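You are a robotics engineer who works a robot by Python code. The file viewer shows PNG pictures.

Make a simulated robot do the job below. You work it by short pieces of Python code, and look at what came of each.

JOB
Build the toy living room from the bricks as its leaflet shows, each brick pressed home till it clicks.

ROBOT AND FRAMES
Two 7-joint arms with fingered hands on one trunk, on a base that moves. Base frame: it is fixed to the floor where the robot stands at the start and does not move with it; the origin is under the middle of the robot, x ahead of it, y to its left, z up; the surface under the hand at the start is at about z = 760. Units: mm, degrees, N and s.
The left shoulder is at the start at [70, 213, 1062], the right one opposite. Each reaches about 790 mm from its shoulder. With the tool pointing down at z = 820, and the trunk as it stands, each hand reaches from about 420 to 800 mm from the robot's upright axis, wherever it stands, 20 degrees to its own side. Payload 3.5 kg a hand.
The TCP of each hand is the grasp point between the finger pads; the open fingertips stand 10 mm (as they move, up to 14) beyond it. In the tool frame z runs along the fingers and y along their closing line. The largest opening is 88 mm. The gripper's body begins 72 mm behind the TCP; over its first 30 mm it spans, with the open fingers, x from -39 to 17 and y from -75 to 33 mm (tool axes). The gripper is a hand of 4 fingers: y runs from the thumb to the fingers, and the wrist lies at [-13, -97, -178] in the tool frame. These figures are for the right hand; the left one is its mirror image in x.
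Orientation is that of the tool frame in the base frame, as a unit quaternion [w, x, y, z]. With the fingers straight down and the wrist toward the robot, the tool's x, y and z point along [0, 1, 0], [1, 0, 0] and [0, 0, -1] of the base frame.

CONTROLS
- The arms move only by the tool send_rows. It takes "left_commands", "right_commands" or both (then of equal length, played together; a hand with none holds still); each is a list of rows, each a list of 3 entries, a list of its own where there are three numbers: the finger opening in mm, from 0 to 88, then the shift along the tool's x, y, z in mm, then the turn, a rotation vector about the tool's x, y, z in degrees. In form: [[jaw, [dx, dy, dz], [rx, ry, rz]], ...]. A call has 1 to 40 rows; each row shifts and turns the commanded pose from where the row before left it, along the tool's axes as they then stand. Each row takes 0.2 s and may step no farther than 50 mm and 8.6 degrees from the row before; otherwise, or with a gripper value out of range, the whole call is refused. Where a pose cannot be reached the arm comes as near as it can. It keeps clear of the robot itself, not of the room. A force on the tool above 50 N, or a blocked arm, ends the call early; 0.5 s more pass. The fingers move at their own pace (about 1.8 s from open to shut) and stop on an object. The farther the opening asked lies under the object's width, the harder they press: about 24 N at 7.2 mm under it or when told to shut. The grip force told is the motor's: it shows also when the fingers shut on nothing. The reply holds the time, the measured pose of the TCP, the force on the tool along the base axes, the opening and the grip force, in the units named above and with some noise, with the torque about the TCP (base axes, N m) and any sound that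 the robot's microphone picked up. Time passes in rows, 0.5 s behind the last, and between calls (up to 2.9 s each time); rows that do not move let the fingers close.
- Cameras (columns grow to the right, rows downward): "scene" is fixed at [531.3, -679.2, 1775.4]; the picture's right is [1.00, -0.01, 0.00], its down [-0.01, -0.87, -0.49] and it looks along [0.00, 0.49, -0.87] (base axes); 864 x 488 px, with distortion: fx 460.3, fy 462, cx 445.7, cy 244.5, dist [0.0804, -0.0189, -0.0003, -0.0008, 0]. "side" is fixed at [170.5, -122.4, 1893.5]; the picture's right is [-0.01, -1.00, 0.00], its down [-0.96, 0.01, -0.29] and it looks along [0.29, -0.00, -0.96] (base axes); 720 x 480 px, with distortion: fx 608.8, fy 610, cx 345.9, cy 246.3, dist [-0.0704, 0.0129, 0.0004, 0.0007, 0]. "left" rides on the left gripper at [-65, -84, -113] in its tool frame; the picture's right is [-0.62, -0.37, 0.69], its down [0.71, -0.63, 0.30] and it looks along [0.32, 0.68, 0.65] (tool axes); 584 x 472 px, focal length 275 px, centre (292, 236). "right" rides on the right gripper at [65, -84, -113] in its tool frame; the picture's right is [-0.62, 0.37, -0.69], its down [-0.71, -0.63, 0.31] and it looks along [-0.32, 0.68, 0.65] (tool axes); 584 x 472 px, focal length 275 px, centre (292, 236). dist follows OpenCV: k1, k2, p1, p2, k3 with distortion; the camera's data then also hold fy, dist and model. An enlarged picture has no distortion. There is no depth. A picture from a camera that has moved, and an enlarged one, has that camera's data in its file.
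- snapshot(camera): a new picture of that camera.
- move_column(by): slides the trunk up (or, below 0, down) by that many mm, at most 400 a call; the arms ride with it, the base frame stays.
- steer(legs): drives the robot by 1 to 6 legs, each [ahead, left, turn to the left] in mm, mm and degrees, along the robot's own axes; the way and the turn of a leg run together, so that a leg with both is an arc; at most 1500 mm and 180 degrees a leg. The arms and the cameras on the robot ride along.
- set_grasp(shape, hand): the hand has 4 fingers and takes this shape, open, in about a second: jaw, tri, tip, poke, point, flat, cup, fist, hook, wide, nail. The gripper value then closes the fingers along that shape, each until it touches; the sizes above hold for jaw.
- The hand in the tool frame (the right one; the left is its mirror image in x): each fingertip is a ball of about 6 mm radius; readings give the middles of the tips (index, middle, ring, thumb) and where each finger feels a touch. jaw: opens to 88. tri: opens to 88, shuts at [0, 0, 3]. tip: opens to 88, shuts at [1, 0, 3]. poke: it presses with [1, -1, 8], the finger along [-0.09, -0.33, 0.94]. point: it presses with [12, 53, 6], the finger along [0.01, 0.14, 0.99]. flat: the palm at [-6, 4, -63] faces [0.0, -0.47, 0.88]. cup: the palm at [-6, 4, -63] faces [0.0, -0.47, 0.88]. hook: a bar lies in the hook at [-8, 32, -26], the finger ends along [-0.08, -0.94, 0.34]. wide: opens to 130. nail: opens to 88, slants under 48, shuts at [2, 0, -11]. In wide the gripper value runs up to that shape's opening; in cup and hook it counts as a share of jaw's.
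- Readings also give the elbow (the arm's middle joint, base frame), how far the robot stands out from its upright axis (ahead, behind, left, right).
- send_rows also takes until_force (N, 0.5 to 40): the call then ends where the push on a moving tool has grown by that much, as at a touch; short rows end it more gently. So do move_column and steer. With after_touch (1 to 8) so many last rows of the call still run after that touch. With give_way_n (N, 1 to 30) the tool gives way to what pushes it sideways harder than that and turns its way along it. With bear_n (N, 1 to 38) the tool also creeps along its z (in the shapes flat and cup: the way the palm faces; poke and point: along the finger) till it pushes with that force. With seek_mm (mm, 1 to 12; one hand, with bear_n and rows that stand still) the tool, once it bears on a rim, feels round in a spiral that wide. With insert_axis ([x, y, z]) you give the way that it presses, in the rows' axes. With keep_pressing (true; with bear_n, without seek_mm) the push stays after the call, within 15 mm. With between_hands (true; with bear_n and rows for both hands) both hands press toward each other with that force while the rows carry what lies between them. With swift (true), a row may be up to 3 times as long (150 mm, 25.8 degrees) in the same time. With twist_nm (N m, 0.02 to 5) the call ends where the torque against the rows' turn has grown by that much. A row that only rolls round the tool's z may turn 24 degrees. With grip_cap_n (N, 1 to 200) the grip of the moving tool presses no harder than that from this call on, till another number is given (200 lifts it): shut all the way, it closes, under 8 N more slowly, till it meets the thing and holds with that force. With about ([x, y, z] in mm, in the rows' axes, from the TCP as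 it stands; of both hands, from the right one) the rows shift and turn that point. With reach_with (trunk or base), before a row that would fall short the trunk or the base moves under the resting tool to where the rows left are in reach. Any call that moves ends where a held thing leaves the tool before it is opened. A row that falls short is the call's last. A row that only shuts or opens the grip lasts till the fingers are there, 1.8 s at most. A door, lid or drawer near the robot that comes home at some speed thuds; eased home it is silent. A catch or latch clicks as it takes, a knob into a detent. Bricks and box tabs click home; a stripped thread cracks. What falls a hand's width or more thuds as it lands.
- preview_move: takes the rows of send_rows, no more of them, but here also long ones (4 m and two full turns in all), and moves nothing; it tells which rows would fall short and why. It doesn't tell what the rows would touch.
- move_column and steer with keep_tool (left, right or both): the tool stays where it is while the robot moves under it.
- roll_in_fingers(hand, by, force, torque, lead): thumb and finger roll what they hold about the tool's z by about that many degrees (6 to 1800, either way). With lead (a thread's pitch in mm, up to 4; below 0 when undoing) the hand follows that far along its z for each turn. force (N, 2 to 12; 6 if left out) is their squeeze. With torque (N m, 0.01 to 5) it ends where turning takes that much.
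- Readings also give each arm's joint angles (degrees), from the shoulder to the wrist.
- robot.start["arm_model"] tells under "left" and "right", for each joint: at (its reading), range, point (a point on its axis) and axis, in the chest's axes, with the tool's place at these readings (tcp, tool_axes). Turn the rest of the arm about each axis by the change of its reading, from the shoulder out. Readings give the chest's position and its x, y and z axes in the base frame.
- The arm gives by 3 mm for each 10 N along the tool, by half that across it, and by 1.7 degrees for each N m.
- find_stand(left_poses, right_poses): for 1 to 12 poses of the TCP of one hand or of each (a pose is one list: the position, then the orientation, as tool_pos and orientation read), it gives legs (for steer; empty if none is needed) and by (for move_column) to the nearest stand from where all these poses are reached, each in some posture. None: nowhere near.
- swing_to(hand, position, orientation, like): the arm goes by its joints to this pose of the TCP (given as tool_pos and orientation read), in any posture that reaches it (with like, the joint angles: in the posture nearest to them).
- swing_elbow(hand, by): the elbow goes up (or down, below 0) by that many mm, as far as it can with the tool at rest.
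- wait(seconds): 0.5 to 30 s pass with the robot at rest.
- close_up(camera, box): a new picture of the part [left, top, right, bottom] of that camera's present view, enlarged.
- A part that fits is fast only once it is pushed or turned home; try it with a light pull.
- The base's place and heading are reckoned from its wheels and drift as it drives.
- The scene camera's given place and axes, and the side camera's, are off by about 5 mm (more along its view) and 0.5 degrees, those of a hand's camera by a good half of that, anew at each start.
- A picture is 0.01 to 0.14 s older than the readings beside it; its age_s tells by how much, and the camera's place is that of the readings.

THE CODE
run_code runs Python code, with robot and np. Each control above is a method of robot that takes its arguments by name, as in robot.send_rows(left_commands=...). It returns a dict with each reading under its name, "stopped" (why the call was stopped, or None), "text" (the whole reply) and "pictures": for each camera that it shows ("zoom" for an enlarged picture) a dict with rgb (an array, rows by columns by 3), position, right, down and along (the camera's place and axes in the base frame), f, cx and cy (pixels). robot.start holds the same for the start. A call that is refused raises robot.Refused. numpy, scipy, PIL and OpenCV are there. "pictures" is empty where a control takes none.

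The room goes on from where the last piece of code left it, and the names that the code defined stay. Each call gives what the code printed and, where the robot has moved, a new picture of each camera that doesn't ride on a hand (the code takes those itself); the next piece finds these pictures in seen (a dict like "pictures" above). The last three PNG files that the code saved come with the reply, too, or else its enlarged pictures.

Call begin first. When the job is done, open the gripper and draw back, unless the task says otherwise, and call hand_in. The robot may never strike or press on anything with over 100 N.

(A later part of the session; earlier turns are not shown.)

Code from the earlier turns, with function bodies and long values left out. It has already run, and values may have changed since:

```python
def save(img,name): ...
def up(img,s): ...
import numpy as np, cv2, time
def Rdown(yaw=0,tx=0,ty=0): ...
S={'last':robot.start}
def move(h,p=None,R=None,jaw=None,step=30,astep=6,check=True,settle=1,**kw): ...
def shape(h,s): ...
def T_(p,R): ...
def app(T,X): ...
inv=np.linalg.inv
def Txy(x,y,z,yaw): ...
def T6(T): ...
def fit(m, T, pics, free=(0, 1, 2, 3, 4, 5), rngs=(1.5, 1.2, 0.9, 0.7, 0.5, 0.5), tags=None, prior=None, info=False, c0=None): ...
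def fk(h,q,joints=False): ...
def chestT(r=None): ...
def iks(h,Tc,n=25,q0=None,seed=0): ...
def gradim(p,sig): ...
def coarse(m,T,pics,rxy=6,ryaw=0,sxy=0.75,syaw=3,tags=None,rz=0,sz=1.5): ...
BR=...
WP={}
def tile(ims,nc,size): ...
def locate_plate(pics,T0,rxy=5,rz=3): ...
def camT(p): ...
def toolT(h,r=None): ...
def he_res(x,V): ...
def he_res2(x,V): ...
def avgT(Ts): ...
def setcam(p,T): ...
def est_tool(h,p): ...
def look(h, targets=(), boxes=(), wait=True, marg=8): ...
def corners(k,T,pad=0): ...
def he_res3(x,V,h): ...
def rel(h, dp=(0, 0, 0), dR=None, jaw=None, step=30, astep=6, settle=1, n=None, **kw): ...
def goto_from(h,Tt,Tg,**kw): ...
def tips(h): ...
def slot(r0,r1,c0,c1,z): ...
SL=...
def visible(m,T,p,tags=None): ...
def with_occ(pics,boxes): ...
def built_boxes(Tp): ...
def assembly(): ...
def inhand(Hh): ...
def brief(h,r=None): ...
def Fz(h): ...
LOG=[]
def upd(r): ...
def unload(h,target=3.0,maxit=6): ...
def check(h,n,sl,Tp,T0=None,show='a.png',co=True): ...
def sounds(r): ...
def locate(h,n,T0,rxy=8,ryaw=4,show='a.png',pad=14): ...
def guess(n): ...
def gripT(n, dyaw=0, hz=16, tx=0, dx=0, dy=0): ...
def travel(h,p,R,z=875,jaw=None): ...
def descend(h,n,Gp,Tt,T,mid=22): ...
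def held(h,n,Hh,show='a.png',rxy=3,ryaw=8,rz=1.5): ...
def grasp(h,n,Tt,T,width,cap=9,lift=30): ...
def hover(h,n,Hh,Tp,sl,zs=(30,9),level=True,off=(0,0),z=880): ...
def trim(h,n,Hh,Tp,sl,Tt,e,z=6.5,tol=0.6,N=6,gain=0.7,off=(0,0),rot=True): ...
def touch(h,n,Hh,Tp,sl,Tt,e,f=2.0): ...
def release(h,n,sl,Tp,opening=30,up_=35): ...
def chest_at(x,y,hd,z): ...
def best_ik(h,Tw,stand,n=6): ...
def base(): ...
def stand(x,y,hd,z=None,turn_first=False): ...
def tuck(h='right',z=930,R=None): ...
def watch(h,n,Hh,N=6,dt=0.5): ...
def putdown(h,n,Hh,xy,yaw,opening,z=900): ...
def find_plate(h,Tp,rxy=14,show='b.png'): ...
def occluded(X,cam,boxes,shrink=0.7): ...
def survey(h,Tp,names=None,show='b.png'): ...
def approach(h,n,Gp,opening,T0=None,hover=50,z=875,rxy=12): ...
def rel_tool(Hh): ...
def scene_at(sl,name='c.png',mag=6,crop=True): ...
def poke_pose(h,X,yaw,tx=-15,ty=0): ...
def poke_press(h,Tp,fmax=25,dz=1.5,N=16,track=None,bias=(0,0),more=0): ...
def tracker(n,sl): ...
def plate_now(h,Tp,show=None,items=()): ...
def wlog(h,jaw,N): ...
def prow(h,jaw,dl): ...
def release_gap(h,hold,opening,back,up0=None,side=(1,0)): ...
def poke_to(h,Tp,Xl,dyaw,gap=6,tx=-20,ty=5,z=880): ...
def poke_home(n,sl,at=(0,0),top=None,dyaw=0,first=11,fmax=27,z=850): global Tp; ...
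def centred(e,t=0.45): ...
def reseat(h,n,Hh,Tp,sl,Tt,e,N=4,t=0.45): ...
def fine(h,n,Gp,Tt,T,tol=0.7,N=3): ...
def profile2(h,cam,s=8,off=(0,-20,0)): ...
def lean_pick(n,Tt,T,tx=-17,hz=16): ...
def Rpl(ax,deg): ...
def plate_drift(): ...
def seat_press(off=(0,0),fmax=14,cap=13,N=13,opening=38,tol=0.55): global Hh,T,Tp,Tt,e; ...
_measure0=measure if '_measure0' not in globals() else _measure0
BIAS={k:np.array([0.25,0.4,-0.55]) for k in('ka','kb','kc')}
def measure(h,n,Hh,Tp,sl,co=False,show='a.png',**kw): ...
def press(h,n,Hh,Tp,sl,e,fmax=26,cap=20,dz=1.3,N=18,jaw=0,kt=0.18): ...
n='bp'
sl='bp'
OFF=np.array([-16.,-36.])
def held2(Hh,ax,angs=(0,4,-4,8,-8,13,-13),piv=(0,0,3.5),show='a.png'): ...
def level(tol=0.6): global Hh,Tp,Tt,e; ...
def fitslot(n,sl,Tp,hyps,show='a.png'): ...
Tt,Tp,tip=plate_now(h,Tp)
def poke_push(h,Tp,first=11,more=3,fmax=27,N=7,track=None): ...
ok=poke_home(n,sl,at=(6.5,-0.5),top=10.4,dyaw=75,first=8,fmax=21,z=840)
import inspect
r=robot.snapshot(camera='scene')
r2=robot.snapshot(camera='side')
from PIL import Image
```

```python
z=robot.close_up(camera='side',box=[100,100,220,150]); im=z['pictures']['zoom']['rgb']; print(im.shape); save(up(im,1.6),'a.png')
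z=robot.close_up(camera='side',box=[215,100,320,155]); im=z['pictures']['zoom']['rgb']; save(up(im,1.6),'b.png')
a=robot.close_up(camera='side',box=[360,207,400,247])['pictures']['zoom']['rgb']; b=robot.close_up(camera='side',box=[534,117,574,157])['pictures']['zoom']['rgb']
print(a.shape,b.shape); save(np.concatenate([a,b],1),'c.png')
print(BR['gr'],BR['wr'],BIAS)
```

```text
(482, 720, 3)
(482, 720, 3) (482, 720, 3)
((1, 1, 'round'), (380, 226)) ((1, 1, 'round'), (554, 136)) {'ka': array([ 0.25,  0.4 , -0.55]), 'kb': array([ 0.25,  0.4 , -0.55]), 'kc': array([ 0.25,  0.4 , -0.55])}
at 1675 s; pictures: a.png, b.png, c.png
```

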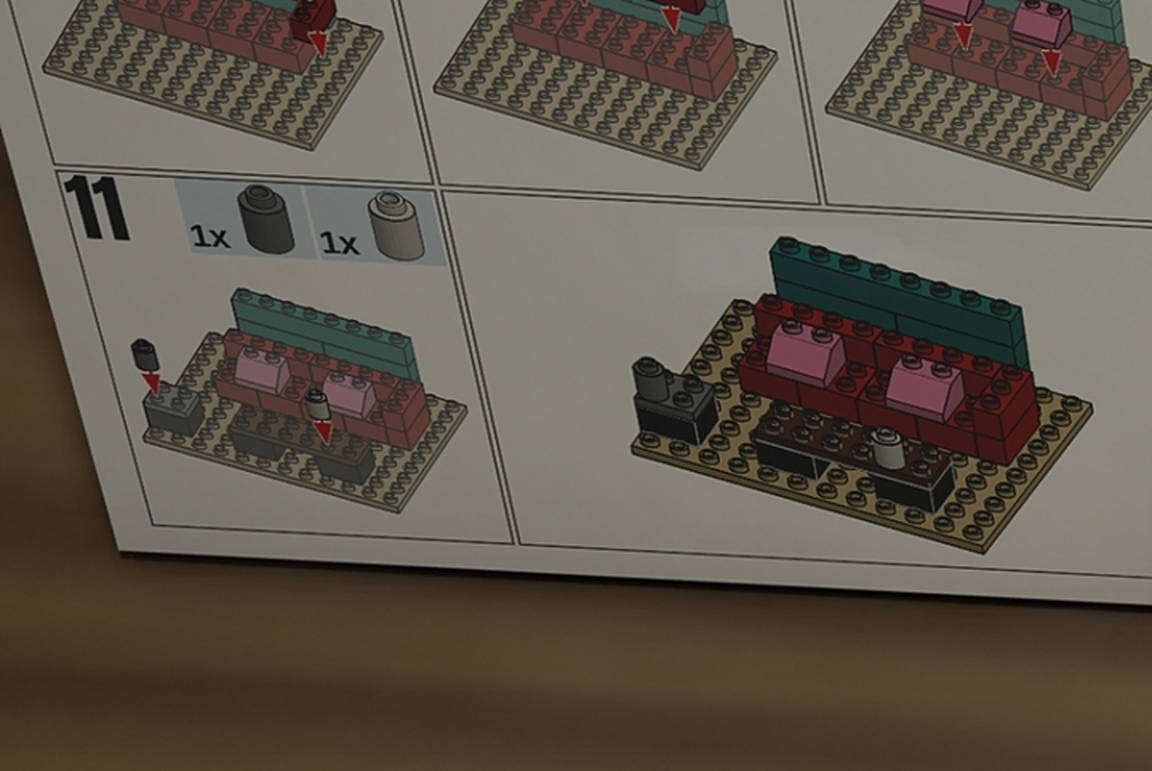

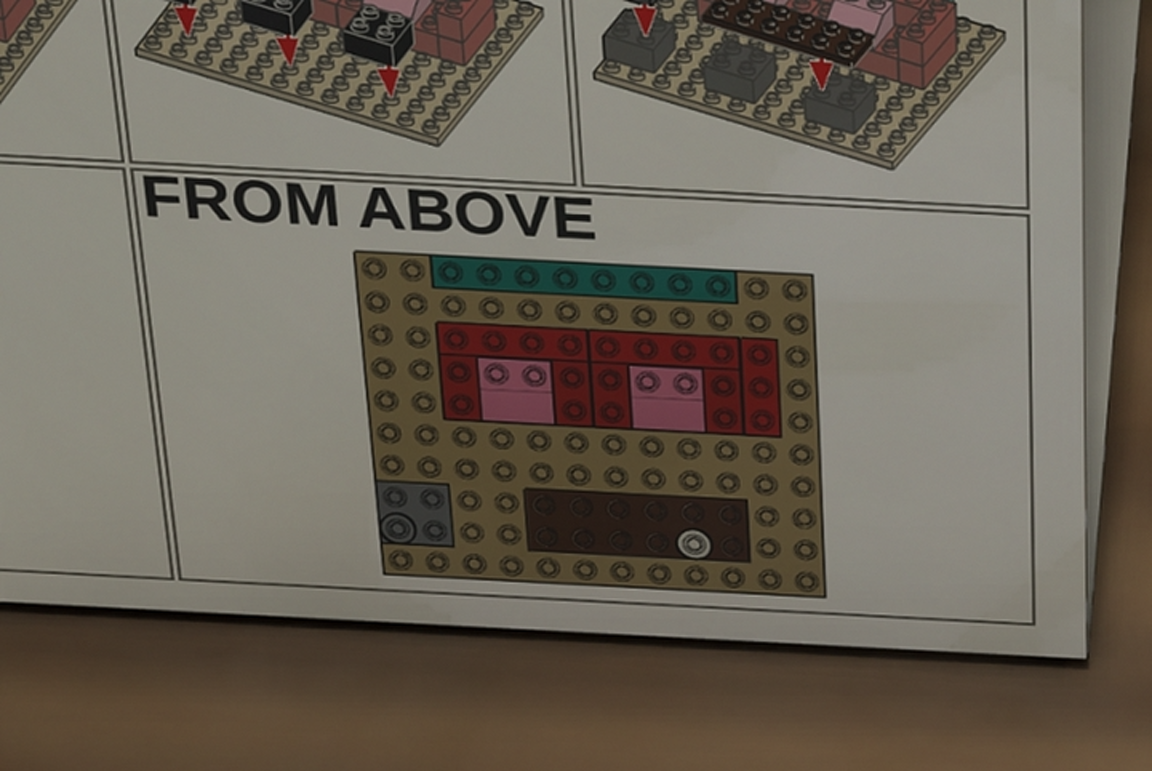

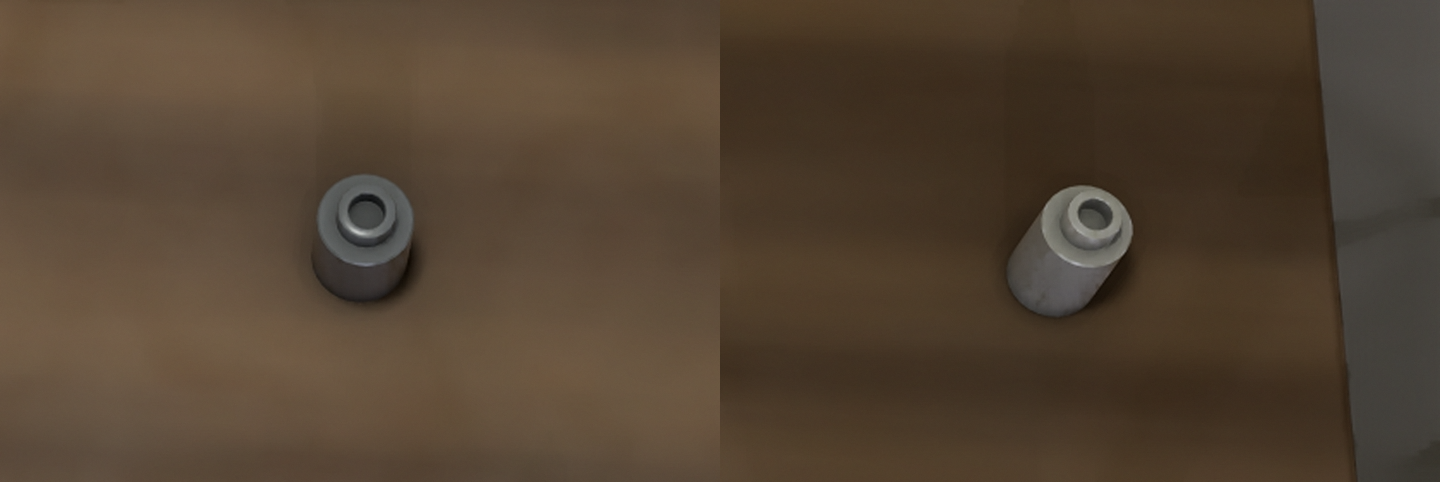

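```python
print(poke_home('bp','bp',at=(0,32),dyaw=75,first=9,fmax=13,z=845))
print(poke_home('bp','bp',at=(0,-32),dyaw=75,first=9,fmax=13,z=845))
print(LOG[-3:]); print(T6(Tp))
```

```text
plate [528.78  86.83 759.46 -12.99] 0.63 index tip in plate [-47.23  17.31  59.08]
plate [528.82  87.32 760.23 -12.94] 0.58 index tip in plate [-47.58  16.65  47.06]
right [486.3 111.2 799. ] yaw 62.21 tilt [-20.15   4.87] F [0.3, 0.1, 0.9] w 0.0 gf 0.1 STOP: stopped in row 16 (right hand): the force on the tool changed by as much as was asked; the 
  tips [[1.8, -0.3, 3.0], [-8.5, -2.6, -39.5], [-20.7, -6.4, -47.2], [5.6, -2.2, -34.2]] []
right [486.  113.9 799.6] yaw 62.28 tilt [-20.89   4.8 ] F [-2.1, -0.68, 14.04] w 0.0 gf 0.1  
  tips [[1.3, -1.0, 2.6], [-8.5, -2.6, -39.5], [-20.7, -6.4, -47.2], [5.6, -2.2, -34.2]] ['right_touch: [[2.5, 0.9, 8.5], -, -, -]']
right [486.2 113.  840.4] yaw 62.33 tilt [-20.16   4.85] F [-0.7, 0.1, 0.2] w 0.0 gf 0.0  
plate [527.54  87.04 759.2  -13.  ] 0.68 index tip in plate [-47.96  18.36  78.54]
       bp [ 0.49  0.54 -0.65  0.16  0.45  0.23] 0.82
[]
False
plate [528.49  86.97 758.72 -12.94] 0.78 index tip in plate [-48.62 -49.31  59.26]
plate [527.72  87.54 759.47 -12.9 ] 0.73 index tip in plate [-47.36 -47.87  48.09]
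right [473.4  49.4 799.6] yaw 61.99 tilt [-19.78   4.93] F [-0.9, -2.0, 1.1] w 0.0 gf 0.0 STOP: stopped in row 17 (right hand): the force on the tool changed by as much as was asked; the 
  tips [[2.4, 0.9, 3.0], [-8.5, -2.6, -39.5], [-20.7, -6.4, -47.2], [5.6, -2.2, -34.2]] ['right_touch: [[-0.1, 2.6, 6.8], -, -, -]']
right [473.5  50.4 798.4] yaw 62.17 tilt [-20.53   4.85] F [-2.06, -2.78, 16.32] w 0.0 gf 0.0  
  tips [[2.3, -0.5, 1.5], [-8.5, -2.6, -39.5], [-20.7, -6.4, -47.2], [5.6, -2.2, -34.2]] ['right_touch: [[1.7, 2.6, 7.6], -, -, -]']
right [473.8  49.8 839.7] yaw 61.99 tilt [-19.78   4.93] F [-0.8, 0.3, -0.6] w 0.0 gf 0.0  
plate [529.82  87.73 759.72 -13.31] 0.79 index tip in plate [-47.15 -46.67  77.75]
       bp [ 0.42  0.87 -0.7   0.23  0.25  0.19] 0.76
[]
False
[(1368.0, ['heard: click']), (1519.2, ['heard: click']), (1673.0, ['heard: click'])]
[529.82  87.73 759.72  -0.05  -0.02 -13.31]
at 1698 s; pictures: scene, side, a.png
```

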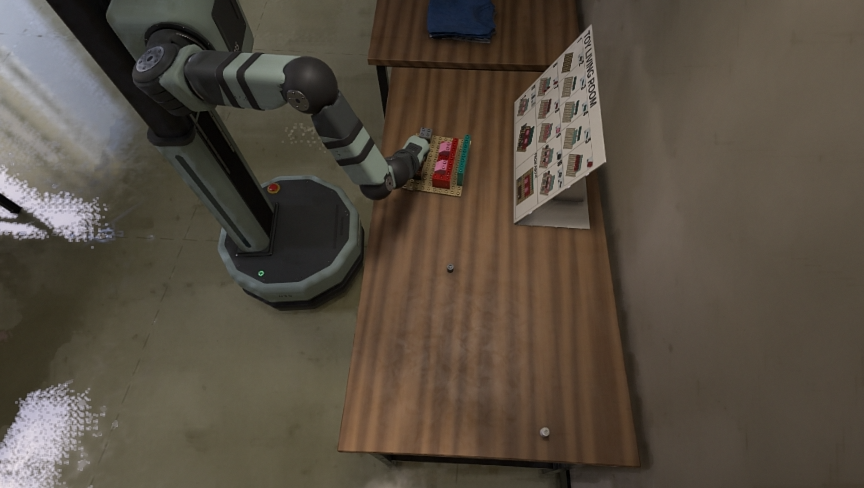

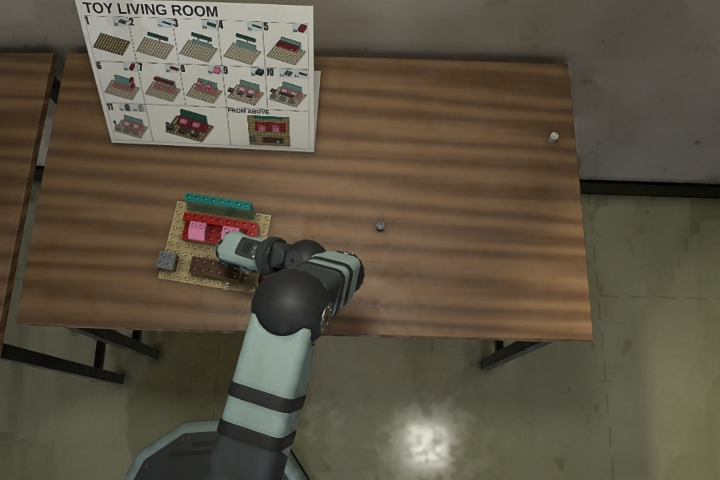

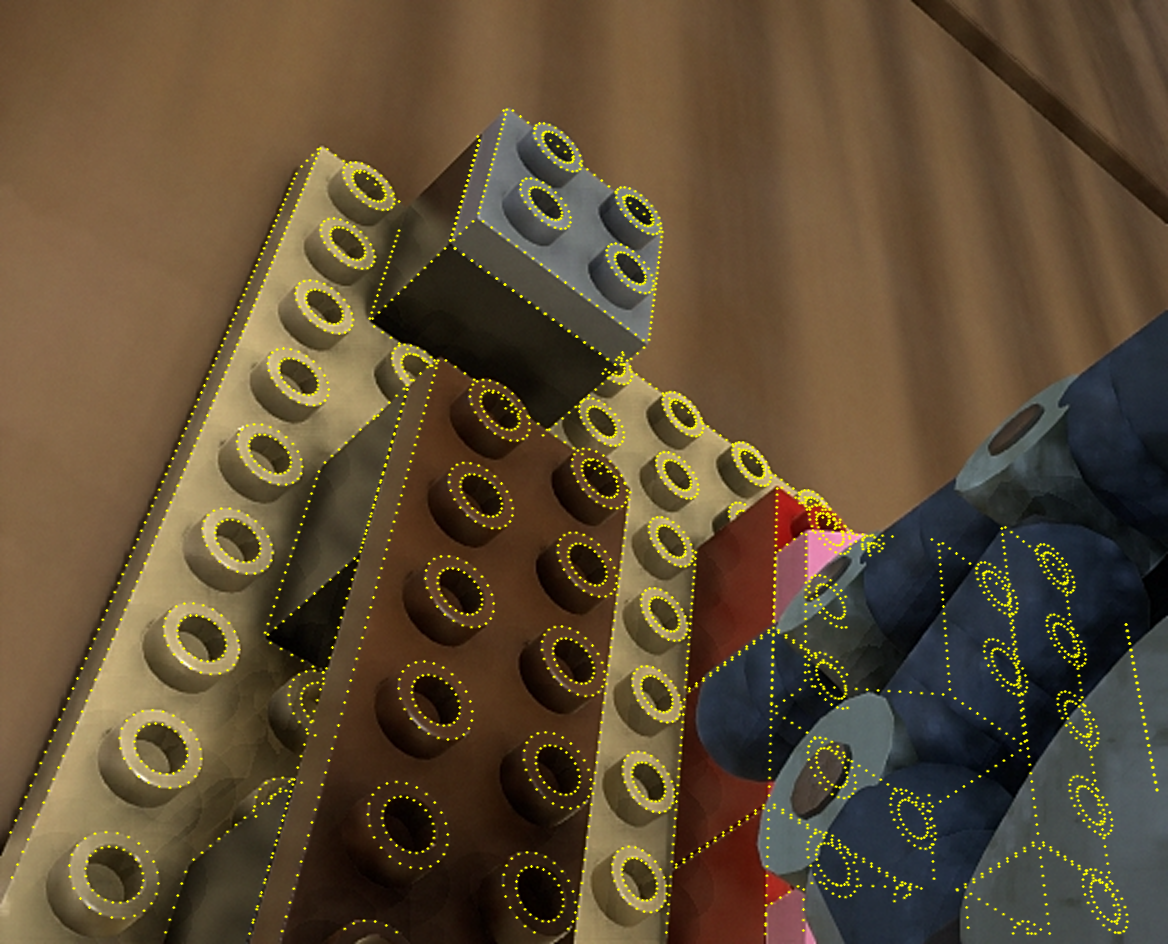

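```python
h='right'; n='gr'; sl='gr'
st=(*base(),S['last']['chest position'][2]); print(st)
print(T6(guess(n)))
print(gripT(n,0,17.5))
for st in [(-36,225,0,1140),(-36,225,0,1100),(-20,120,0,1100)]:
  print(st)
  for yaw in (-30,0,20,40,60,80):
    o=best_ik(h,T_([546,-227,777],Rdown(yaw)),st)
    o2=best_ik(h,T_(app(Tp@SL[sl],[0,0,17.5]),Rdown(yaw)),st)
    print(yaw, None if o is None else (np.round(o[0],1),np.round(o[1])), '|', None if o2 is None else (np.round(o2[0],1),np.round(o2[1])))
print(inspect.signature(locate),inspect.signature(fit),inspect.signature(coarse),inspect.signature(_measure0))
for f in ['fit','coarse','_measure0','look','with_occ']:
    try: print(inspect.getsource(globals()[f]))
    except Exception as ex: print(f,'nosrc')
```

```text
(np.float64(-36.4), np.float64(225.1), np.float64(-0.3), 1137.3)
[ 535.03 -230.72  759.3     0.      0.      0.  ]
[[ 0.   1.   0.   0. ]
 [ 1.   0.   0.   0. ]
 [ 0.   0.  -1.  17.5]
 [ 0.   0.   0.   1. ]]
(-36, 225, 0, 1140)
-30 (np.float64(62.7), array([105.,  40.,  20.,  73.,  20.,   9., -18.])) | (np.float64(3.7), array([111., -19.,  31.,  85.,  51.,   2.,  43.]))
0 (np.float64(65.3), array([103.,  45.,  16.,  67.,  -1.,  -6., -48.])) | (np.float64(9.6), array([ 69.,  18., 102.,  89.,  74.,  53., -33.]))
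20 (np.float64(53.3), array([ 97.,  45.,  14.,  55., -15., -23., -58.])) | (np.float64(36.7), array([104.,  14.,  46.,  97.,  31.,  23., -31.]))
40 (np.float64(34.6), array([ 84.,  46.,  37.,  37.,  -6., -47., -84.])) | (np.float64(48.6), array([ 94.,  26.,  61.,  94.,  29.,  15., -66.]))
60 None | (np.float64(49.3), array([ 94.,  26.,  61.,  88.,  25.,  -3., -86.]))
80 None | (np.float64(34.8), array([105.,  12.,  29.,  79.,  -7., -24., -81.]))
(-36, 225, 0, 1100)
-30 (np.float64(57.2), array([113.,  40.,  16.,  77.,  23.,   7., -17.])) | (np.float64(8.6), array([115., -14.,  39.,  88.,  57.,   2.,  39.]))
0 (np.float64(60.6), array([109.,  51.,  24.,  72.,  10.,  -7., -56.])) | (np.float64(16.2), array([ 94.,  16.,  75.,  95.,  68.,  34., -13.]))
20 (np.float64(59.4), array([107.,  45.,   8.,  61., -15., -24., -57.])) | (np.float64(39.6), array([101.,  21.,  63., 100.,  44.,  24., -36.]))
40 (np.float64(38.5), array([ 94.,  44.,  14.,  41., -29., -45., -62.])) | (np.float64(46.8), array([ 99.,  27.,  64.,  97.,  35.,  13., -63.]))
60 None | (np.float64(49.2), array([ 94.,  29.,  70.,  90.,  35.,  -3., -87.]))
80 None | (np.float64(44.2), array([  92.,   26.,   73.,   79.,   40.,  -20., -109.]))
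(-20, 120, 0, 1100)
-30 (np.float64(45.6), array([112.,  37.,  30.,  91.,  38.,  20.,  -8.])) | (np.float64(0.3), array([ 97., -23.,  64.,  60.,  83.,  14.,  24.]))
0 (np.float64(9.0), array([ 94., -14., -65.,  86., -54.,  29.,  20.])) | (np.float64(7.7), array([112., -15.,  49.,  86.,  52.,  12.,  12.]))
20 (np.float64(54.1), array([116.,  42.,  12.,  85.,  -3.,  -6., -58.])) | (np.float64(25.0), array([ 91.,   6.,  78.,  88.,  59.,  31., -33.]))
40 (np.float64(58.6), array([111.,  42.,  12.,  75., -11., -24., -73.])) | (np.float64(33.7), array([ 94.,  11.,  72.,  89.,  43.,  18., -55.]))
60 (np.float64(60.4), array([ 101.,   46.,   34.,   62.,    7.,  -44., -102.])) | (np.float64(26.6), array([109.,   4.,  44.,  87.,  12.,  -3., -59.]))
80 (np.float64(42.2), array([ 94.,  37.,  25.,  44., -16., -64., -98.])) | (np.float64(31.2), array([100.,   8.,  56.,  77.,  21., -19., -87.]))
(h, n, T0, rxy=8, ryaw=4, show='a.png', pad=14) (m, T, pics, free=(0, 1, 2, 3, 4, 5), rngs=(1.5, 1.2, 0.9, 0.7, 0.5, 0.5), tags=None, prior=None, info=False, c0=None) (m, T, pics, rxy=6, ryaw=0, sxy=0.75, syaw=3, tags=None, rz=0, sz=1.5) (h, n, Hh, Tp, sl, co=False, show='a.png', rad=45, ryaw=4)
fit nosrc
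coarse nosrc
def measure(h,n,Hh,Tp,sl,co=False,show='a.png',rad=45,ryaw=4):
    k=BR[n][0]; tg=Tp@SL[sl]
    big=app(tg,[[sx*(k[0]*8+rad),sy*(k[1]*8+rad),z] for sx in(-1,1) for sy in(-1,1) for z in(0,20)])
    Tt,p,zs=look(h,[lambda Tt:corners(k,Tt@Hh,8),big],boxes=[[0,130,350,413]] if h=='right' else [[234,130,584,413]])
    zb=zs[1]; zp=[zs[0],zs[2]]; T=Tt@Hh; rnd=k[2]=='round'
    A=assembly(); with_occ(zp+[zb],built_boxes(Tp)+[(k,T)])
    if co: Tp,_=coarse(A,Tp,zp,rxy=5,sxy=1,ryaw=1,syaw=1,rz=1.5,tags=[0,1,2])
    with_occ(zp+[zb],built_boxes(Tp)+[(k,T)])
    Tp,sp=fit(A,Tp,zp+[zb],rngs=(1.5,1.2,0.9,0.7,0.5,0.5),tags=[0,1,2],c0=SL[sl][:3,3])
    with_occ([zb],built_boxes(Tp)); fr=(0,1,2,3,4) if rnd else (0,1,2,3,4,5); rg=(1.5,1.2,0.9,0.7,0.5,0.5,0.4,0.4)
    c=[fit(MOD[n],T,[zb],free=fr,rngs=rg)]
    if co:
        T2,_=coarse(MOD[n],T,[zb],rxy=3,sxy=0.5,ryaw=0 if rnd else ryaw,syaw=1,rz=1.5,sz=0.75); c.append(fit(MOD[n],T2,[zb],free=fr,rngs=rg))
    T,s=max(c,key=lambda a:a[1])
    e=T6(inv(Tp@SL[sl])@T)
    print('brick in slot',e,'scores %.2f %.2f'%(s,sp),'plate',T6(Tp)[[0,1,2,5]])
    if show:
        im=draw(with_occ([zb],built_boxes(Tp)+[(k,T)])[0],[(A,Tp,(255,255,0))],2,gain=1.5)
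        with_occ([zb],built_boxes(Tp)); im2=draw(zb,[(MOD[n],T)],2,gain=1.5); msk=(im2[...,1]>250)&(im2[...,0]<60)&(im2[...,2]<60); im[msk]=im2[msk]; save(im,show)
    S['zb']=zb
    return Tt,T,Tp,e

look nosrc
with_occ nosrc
at 1698 s; pictures: none, as the robot has not moved
```

```python
move(h,S['last']['right_tool_pos']+np.array([-5,0,40]) if 'right_tool_pos' in S['last'] else None) if False else None
rel(h,[-5,0,40]); shape(h,'tip'); brief(h)
WP['gr']=Txy(551.03,-194.72,760,-60)
Gp=gripT(n,70,17.5); T0=guess(n); T0[:2,3]=[545,-227]; print(T6(T0), np.round((T0@Gp)[:3,:3],2))
Tt,T=approach(h,n,Gp,34,T0=T0,rxy=16,z=880); print(T6(T)); brief(h)
```

```text
right [469.6  50.6 880.3] yaw 62.11 tilt [-19.79   4.91] F [0.2, 0.7, 0.3] w 78.8 gf 0.1  
[ 545.  -227.   759.3    0.     0.   -60. ] [[-0.17  0.98  0.  ]
 [ 0.98  0.17  0.  ]
 [ 0.    0.   -1.  ]]
gr at [ 545.18 -233.41  759.3     0.      0.    -60.  ] scores 0.45 0.83
offset from survey [ -5.85 -38.69] joints [111.0, 28.5, -23.7, 68.3, -36.2, -6.8, -25.7]
[ 545.18 -233.41  759.3     0.      0.    -60.  ]
right [ 543.  -228.2  824.4] yaw 9.98 tilt [0.07 0.09] F [-0.19, -0.32, 0.14] w 34.4 gf 0.0
at 1704 s; pictures: scene, side, a.png
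```

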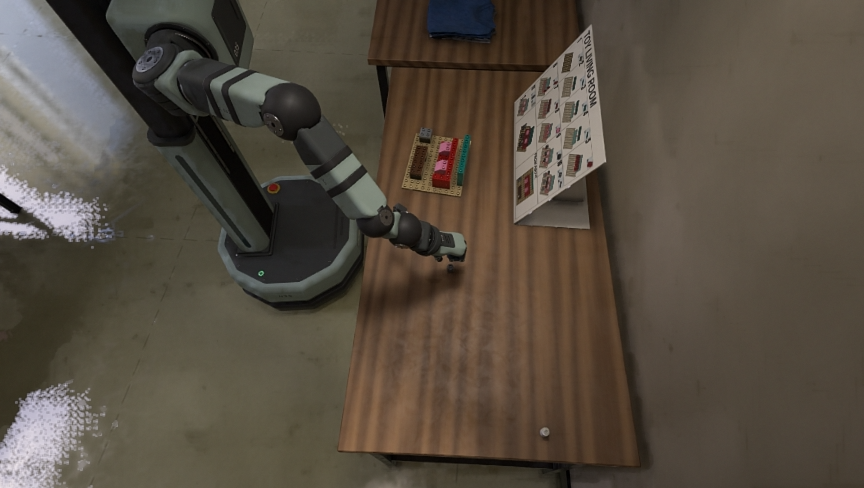

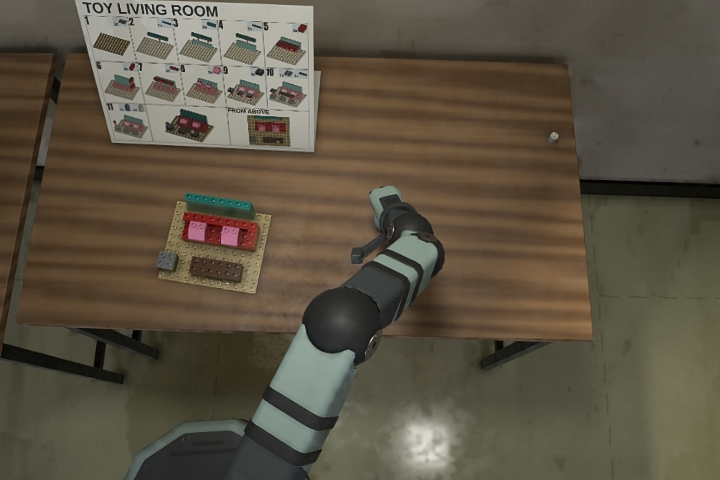

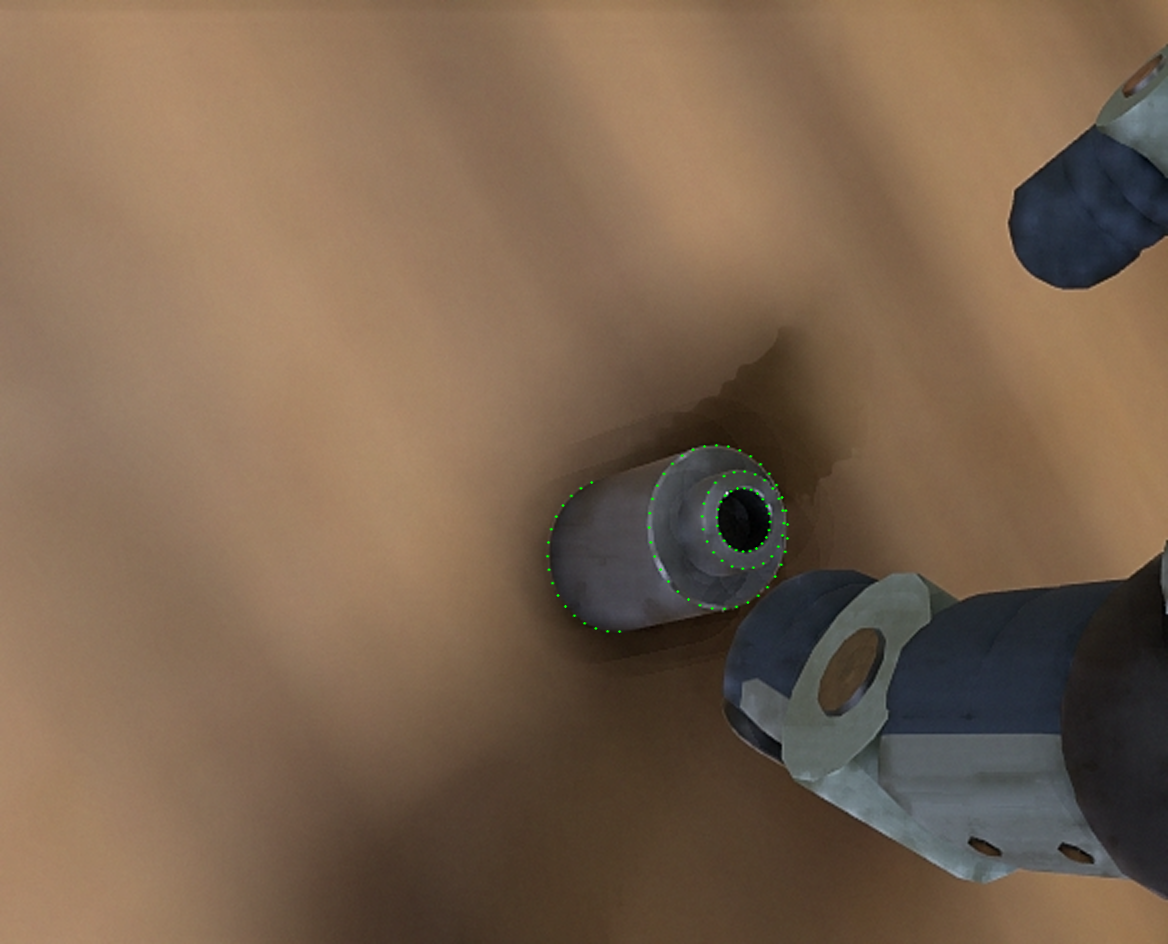

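```python
Tt,T=descend(h,n,Gp,Tt,T); Tt,T=fine(h,n,Gp,Tt,T,tol=0.6); brief(h); tips(h)
print('brick in tool',app(inv(Tt),T[:3,3]))
```

```text
gr at [ 545.62 -233.88  759.3     0.      0.    -60.  ] scores 0.36 0.80
right [ 544.7 -232.1  777.3] yaw 9.98 tilt [0.07 0.09] F [-0.1, -0.6, 0.0] w 34.4 gf 0.0  
gr at [ 544.99 -233.24  759.3     0.      0.    -60.  ] scores 0.38 0.79
grip error (brick frame) [-0.16  0.01  0.3 ]
right [ 544.7 -232.1  777.3] yaw 9.98 tilt [0.07 0.09] F [0.18, -0.31, -0.04] w 34.4 gf 0.0  
  tips [[0.2, 23.9, 3.5], [-8.1, -2.8, -40.4], [-21.5, -6.0, -45.9], [-0.5, -24.6, 3.3]] []
brick in tool [-0.18  0.08 17.8 ]
at 1708 s; pictures: scene, side, a.png
```

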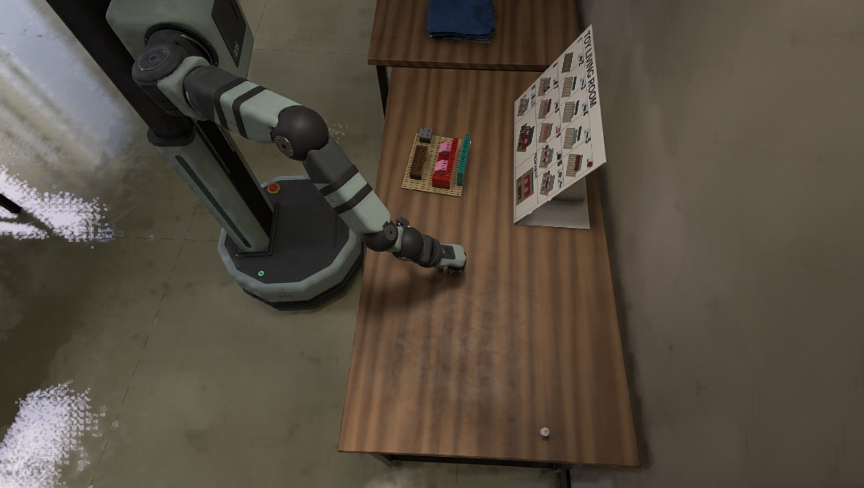

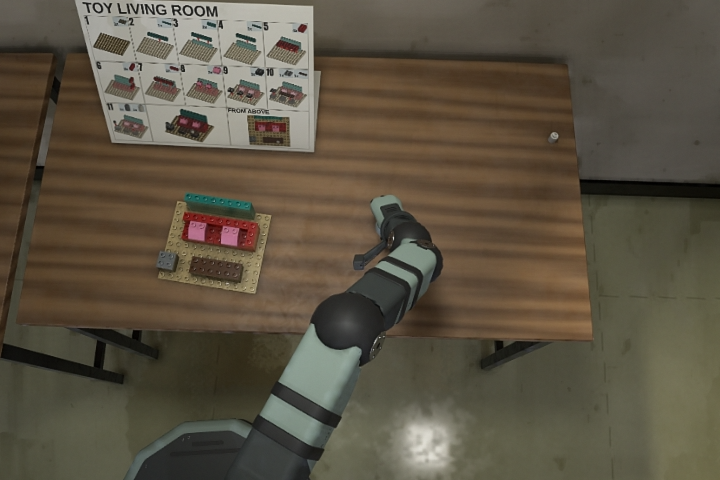

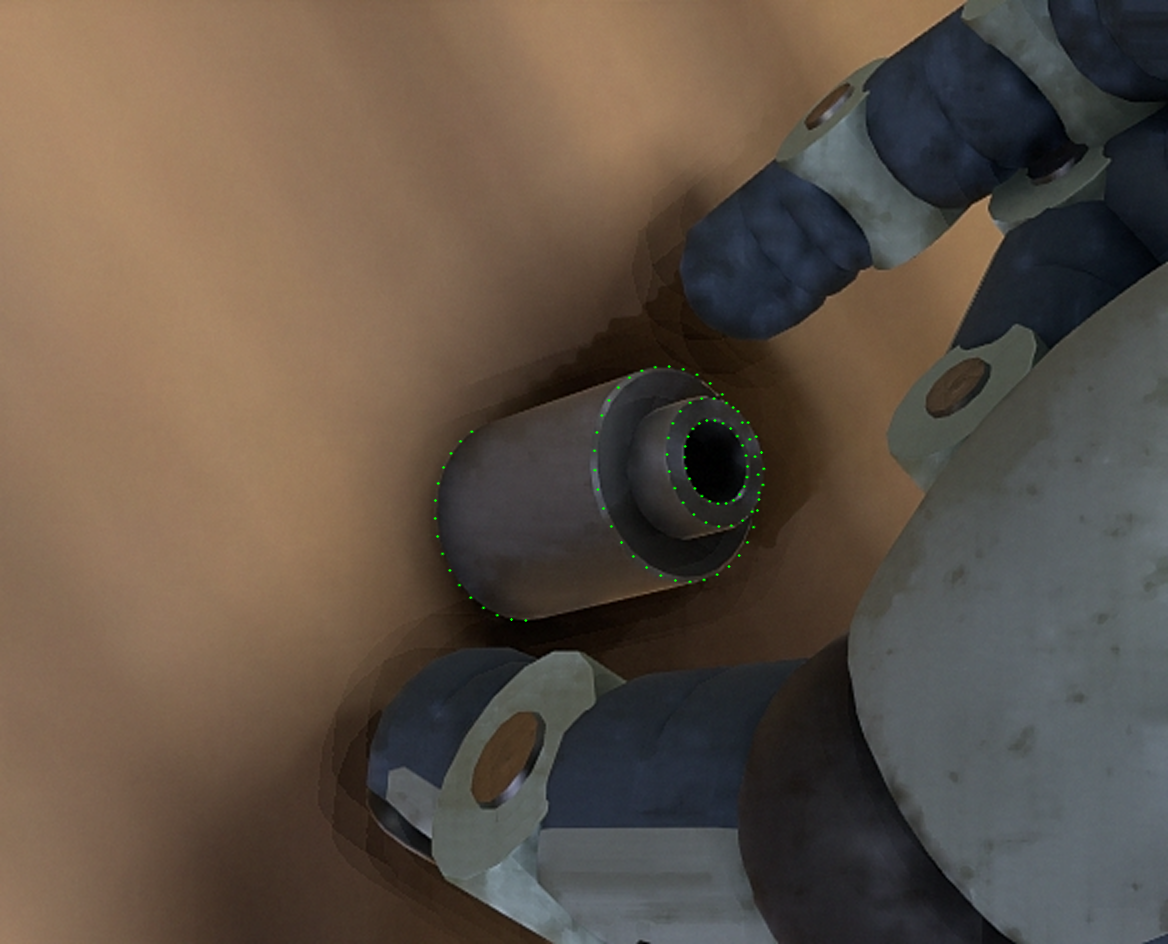

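```python
Hh=grasp(h,n,Tt,T,15.6,cap=6); tips(h); print(T6(inv(Hh)), np.round(Hh,2))
```

```text
right [ 544.7 -232.   777.4] yaw 9.98 tilt [0.07 0.09] F [0.15, -0.07, -0.05] w 12.9 gf 5.8  
  tips [[-0.1, 12.8, 3.8], [-7.0, -2.3, -48.4], [-21.1, -4.6, -54.0], [0.2, -10.6, 1.9]] ['right_touch: [[-0.7, 8.2, 3.3], -, -, [-1.6, -7.0, 2.0]]']
held [ 546.87 -234.44  758.24   -2.43    0.96  -59.99] score 0.66 tool in brick [-2.49 -1.79 18.82]
right [ 544.5 -232.6  807.9] yaw 9.98 tilt [0.07 0.09] F [-0.1, -0.3, -0.1] w 12.9 gf 7.0  
held [ 546.15 -234.47  788.59   -2.52    1.1   -59.89] score 0.70 tool in brick [-2.58 -1.84 18.92]
  tips [[-0.1, 12.8, 3.8], [-7.0, -2.3, -48.4], [-20.7, -4.0, -54.7], [0.2, -10.6, 1.9]] ['right_touch: [[0.7, 8.5, 3.6], -, -, [-1.3, -5.5, 2.2]]']
[ -2.58  -1.84  18.92 177.39   0.09 159.88] [[-0.94  0.34 -0.   -1.76]
 [ 0.34  0.94  0.05  1.76]
 [ 0.02  0.04 -1.   19.02]
 [ 0.    0.    0.    1.  ]]
at 1713 s; pictures: scene, side, a.png
```

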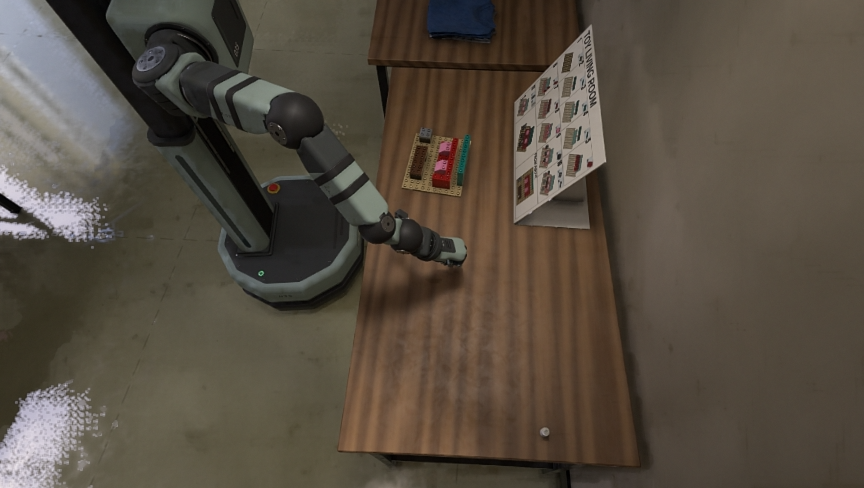

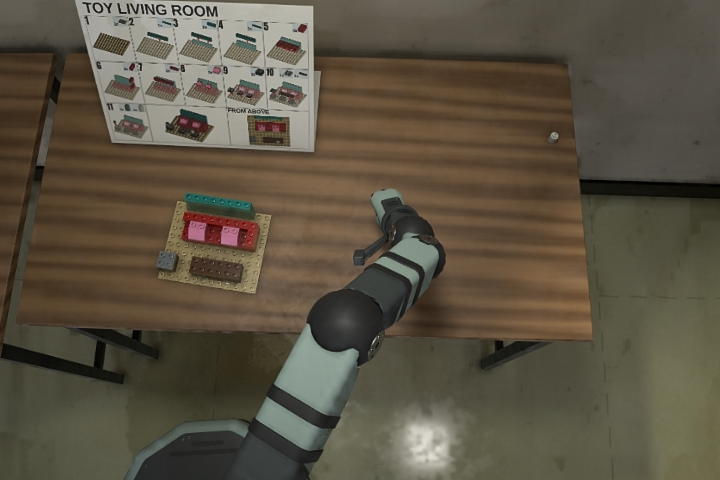

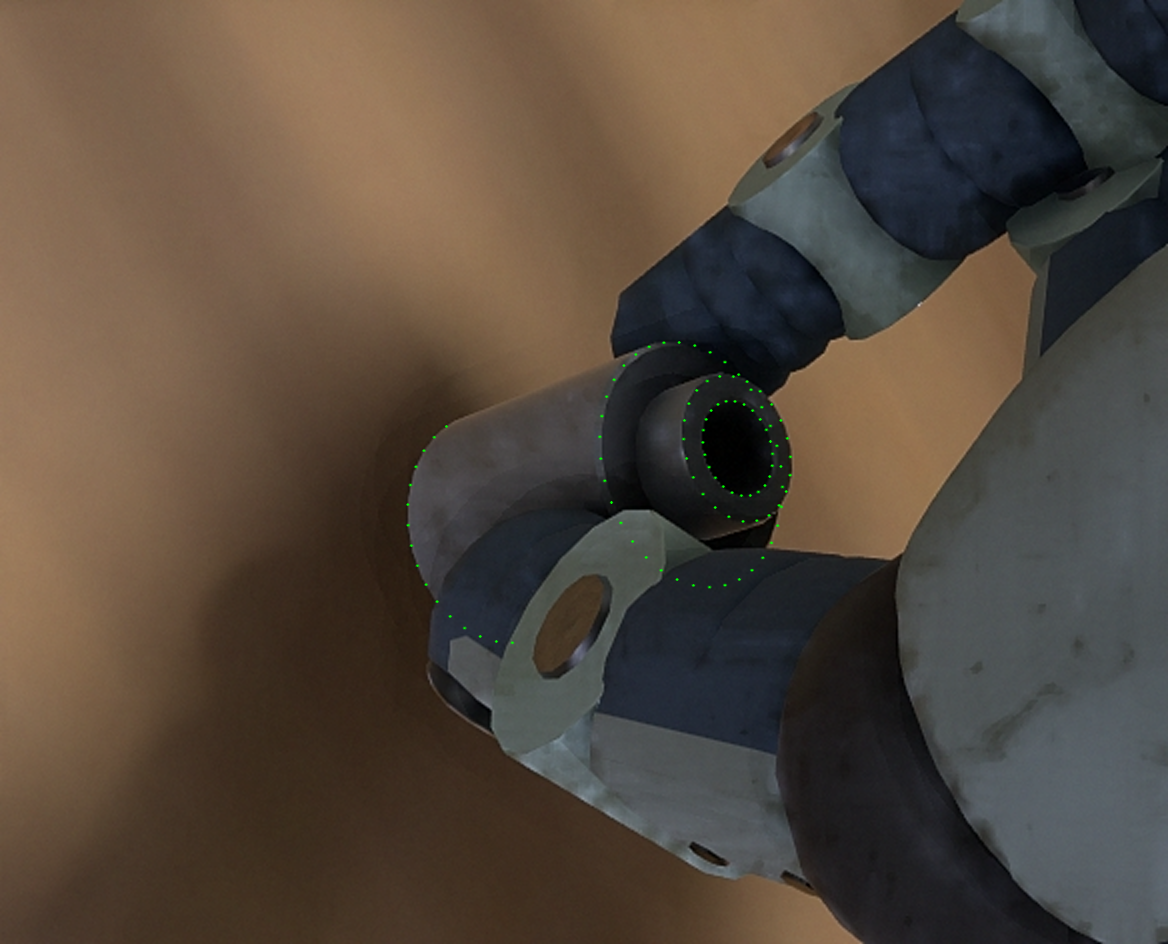

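```python
RZ0={}
CAMT=np.array([65,-84,-113.])
def tipz(): 
    t=np.array(S['last']['right_fingertips']); return (t[0,2]+t[3,2])/2
def fixdepth(Hm,z0):
    Hm=Hm.copy(); c=app(Hm,[0,0,12]); v=c-CAMT; v/=v[2]; Hm[:3,3]+=v*(z0-Hm[2,3]); return Hm
RZ0['gr']=(18.0,tipz())
def measure(h,n,Hh,Tp,sl,co=False,show='a.png',**kw):
    Tt,T,Tp,e=_measure0(h,n,Hh,Tp,sl,co=co,show=show,**kw)
    if n in BIAS:
        T=T.copy(); T[:3,3]-=Tp[:3,:3]@BIAS[n]; e=e.copy(); e[:3]-=BIAS[n]
    if n in RZ0:
        z0,t0=RZ0[n]; T=Tt@fixdepth(inv(Tt)@T,z0+tipz()-t0); e=T6(inv(Tp@SL[sl])@T); print('   depth-fixed',e)
    if BR[n][0][2]=='round': e=e.copy(); e[5]=0
    return Tt,T,Tp,e
Hh=fixdepth(Hh,18.0); print(np.round(Hh,2))
Tt,Hh,Tp,e=hover(h,n,Hh,Tp,sl,zs=(30,10),z=880); brief(h); tips(h)
```

```text
[[-0.94  0.34 -0.   -1.2 ]
 [ 0.34  0.94  0.05  1.02]
 [ 0.02  0.04 -1.   18.  ]
 [ 0.    0.    0.    1.  ]]
brick in slot [ 1.72 -0.9  31.14  1.85 -0.71 -0.27] scores 0.68 0.71 plate [530.42  89.08 758.84 -13.3 ]
   depth-fixed [ 0.93 -1.42 32.11  1.85 -0.71 -0.27]
right [498.5 186.1 820.3] yaw 56.65 tilt [-0.71 -0.38] F [0.1, -1.0, -0.5] w 11.2 gf 5.8  
brick in slot [ 4.02  0.49  9.21 -0.19 -0.25  0.15] scores 0.70 0.65 plate [530.34  88.52 759.65 -13.34]
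   depth-fixed [ 3.14 -0.06 10.33 -0.19 -0.25  0.15]
right [498.4 186.  820.3] yaw 56.65 tilt [-0.71 -0.38] F [0.25, -0.13, 0.08] w 11.2 gf 5.9  
  tips [[0.0, 11.6, 2.9], [-7.0, -2.3, -48.4], [-20.7, -4.0, -54.7], [1.3, -11.0, 2.4]] ['right_touch: [[0.1, 7.9, 3.4], -, -, [-0.4, -7.1, 2.8]]']
at 1721 s; pictures: scene, side, a.png
```

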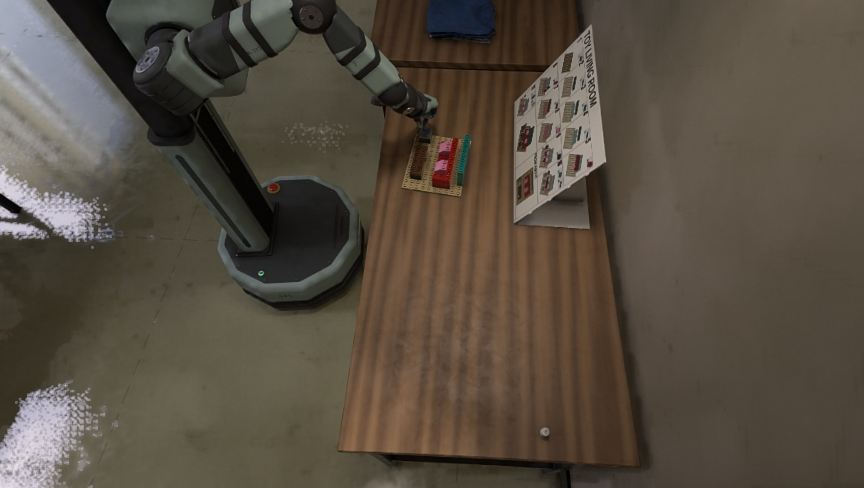

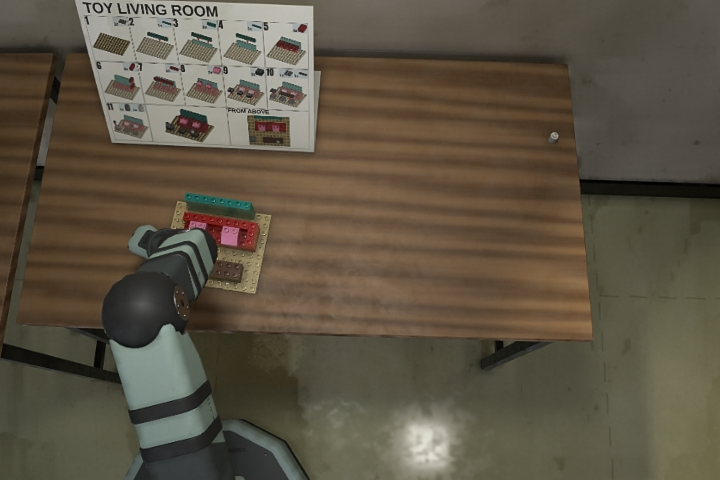

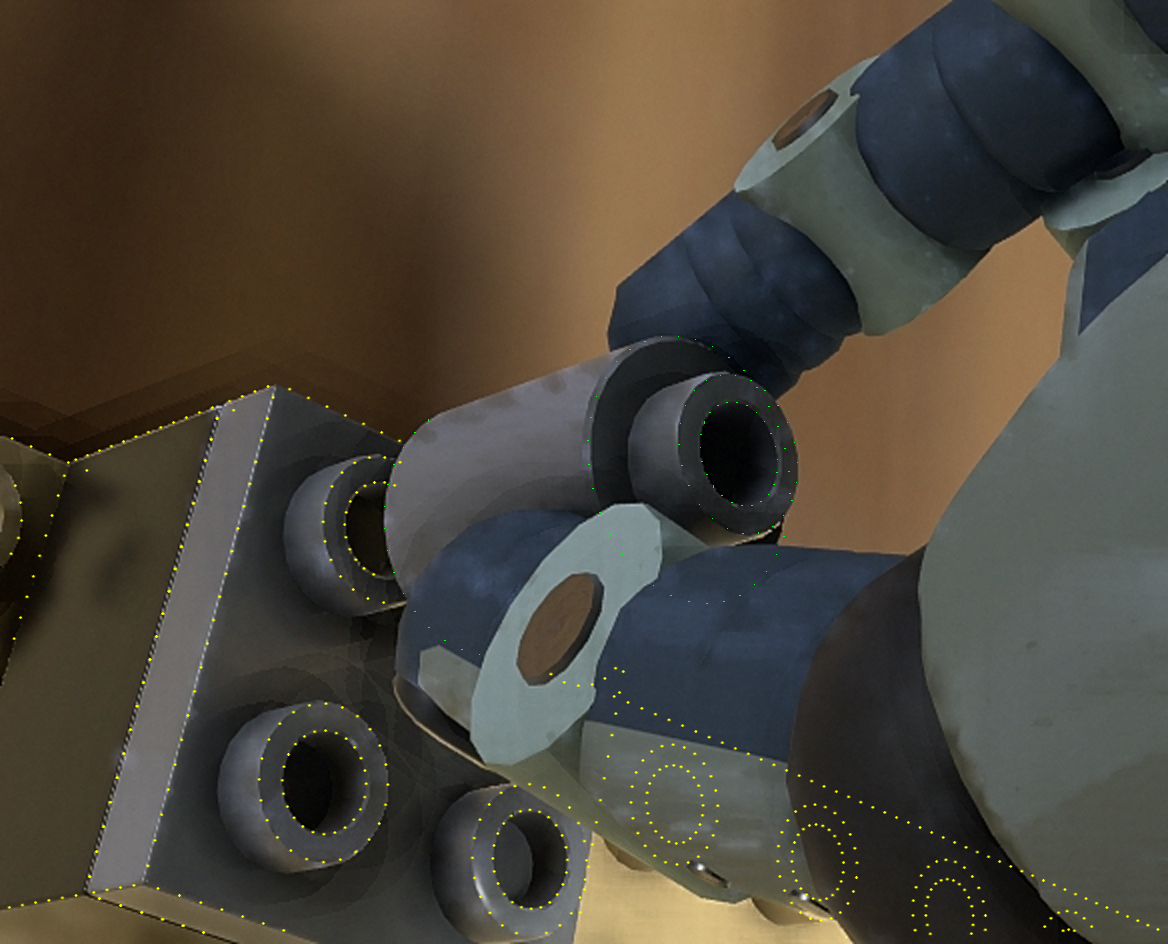

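```python
Tt,Hh,Tp,e=trim(h,n,Hh,Tp,sl,Tt,e,z=6.5,tol=0.5,gain=0.6,N=7,rot=False); brief(h)
n0=len(LOG)
Tt,Hh,Tp,e=touch(h,n,Hh,Tp,sl,Tt,e,f=1.5); tips(h); print(LOG[n0:])
```

```text
brick in slot [ 2.07 -0.1   6.82 -0.07 -0.62  0.16] scores 0.70 0.63 plate [529.16  88.03 759.59 -13.39]
   depth-fixed [ 1.7  -0.33  7.28 -0.07 -0.62  0.16]
brick in slot [ 1.02 -0.32  6.05 -0.13 -0.58  0.16] scores 0.70 0.62 plate [529.39  88.2  759.4  -13.35]
   depth-fixed [ 0.6  -0.59  6.58 -0.13 -0.58  0.16]
brick in slot [ 0.82  0.61  6.39 -0.1  -0.61  0.15] scores 0.68 0.63 plate [529.64  88.07 759.18 -13.37]
   depth-fixed [ 0.41  0.35  6.91 -0.1  -0.61  0.15]
right [494.7 186.8 817.2] yaw 56.65 tilt [-0.71 -0.38] F [-0.35, 0.01, 0.13] w 11.2 gf 6.2  
right [496.7 188.8 813.2] yaw 56.65 tilt [-0.71 -0.38] F [0.4, -0.3, 0.5] w 11.2 gf 6.3 STOP: stopped in row 10 (right hand): the force on the tool changed by as much as was asked; the 
brick in slot [ 1.63  1.99  2.67 -0.89  0.98  0.11] scores 0.71 0.64 plate [530.56  88.64 759.06 -13.34]
   depth-fixed [ 0.79  1.45  3.74 -0.89  0.98  0.11]
  tips [[0.0, 11.6, 2.9], [-7.0, -2.3, -48.4], [-20.7, -4.0, -54.7], [-0.1, -11.7, 3.1]] ['right_touch: [[0.3, 8.3, 2.3], -, -, [-0.3, -7.1, 3.2]]']
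[]
at 1728 s; pictures: scene, side, a.png
```

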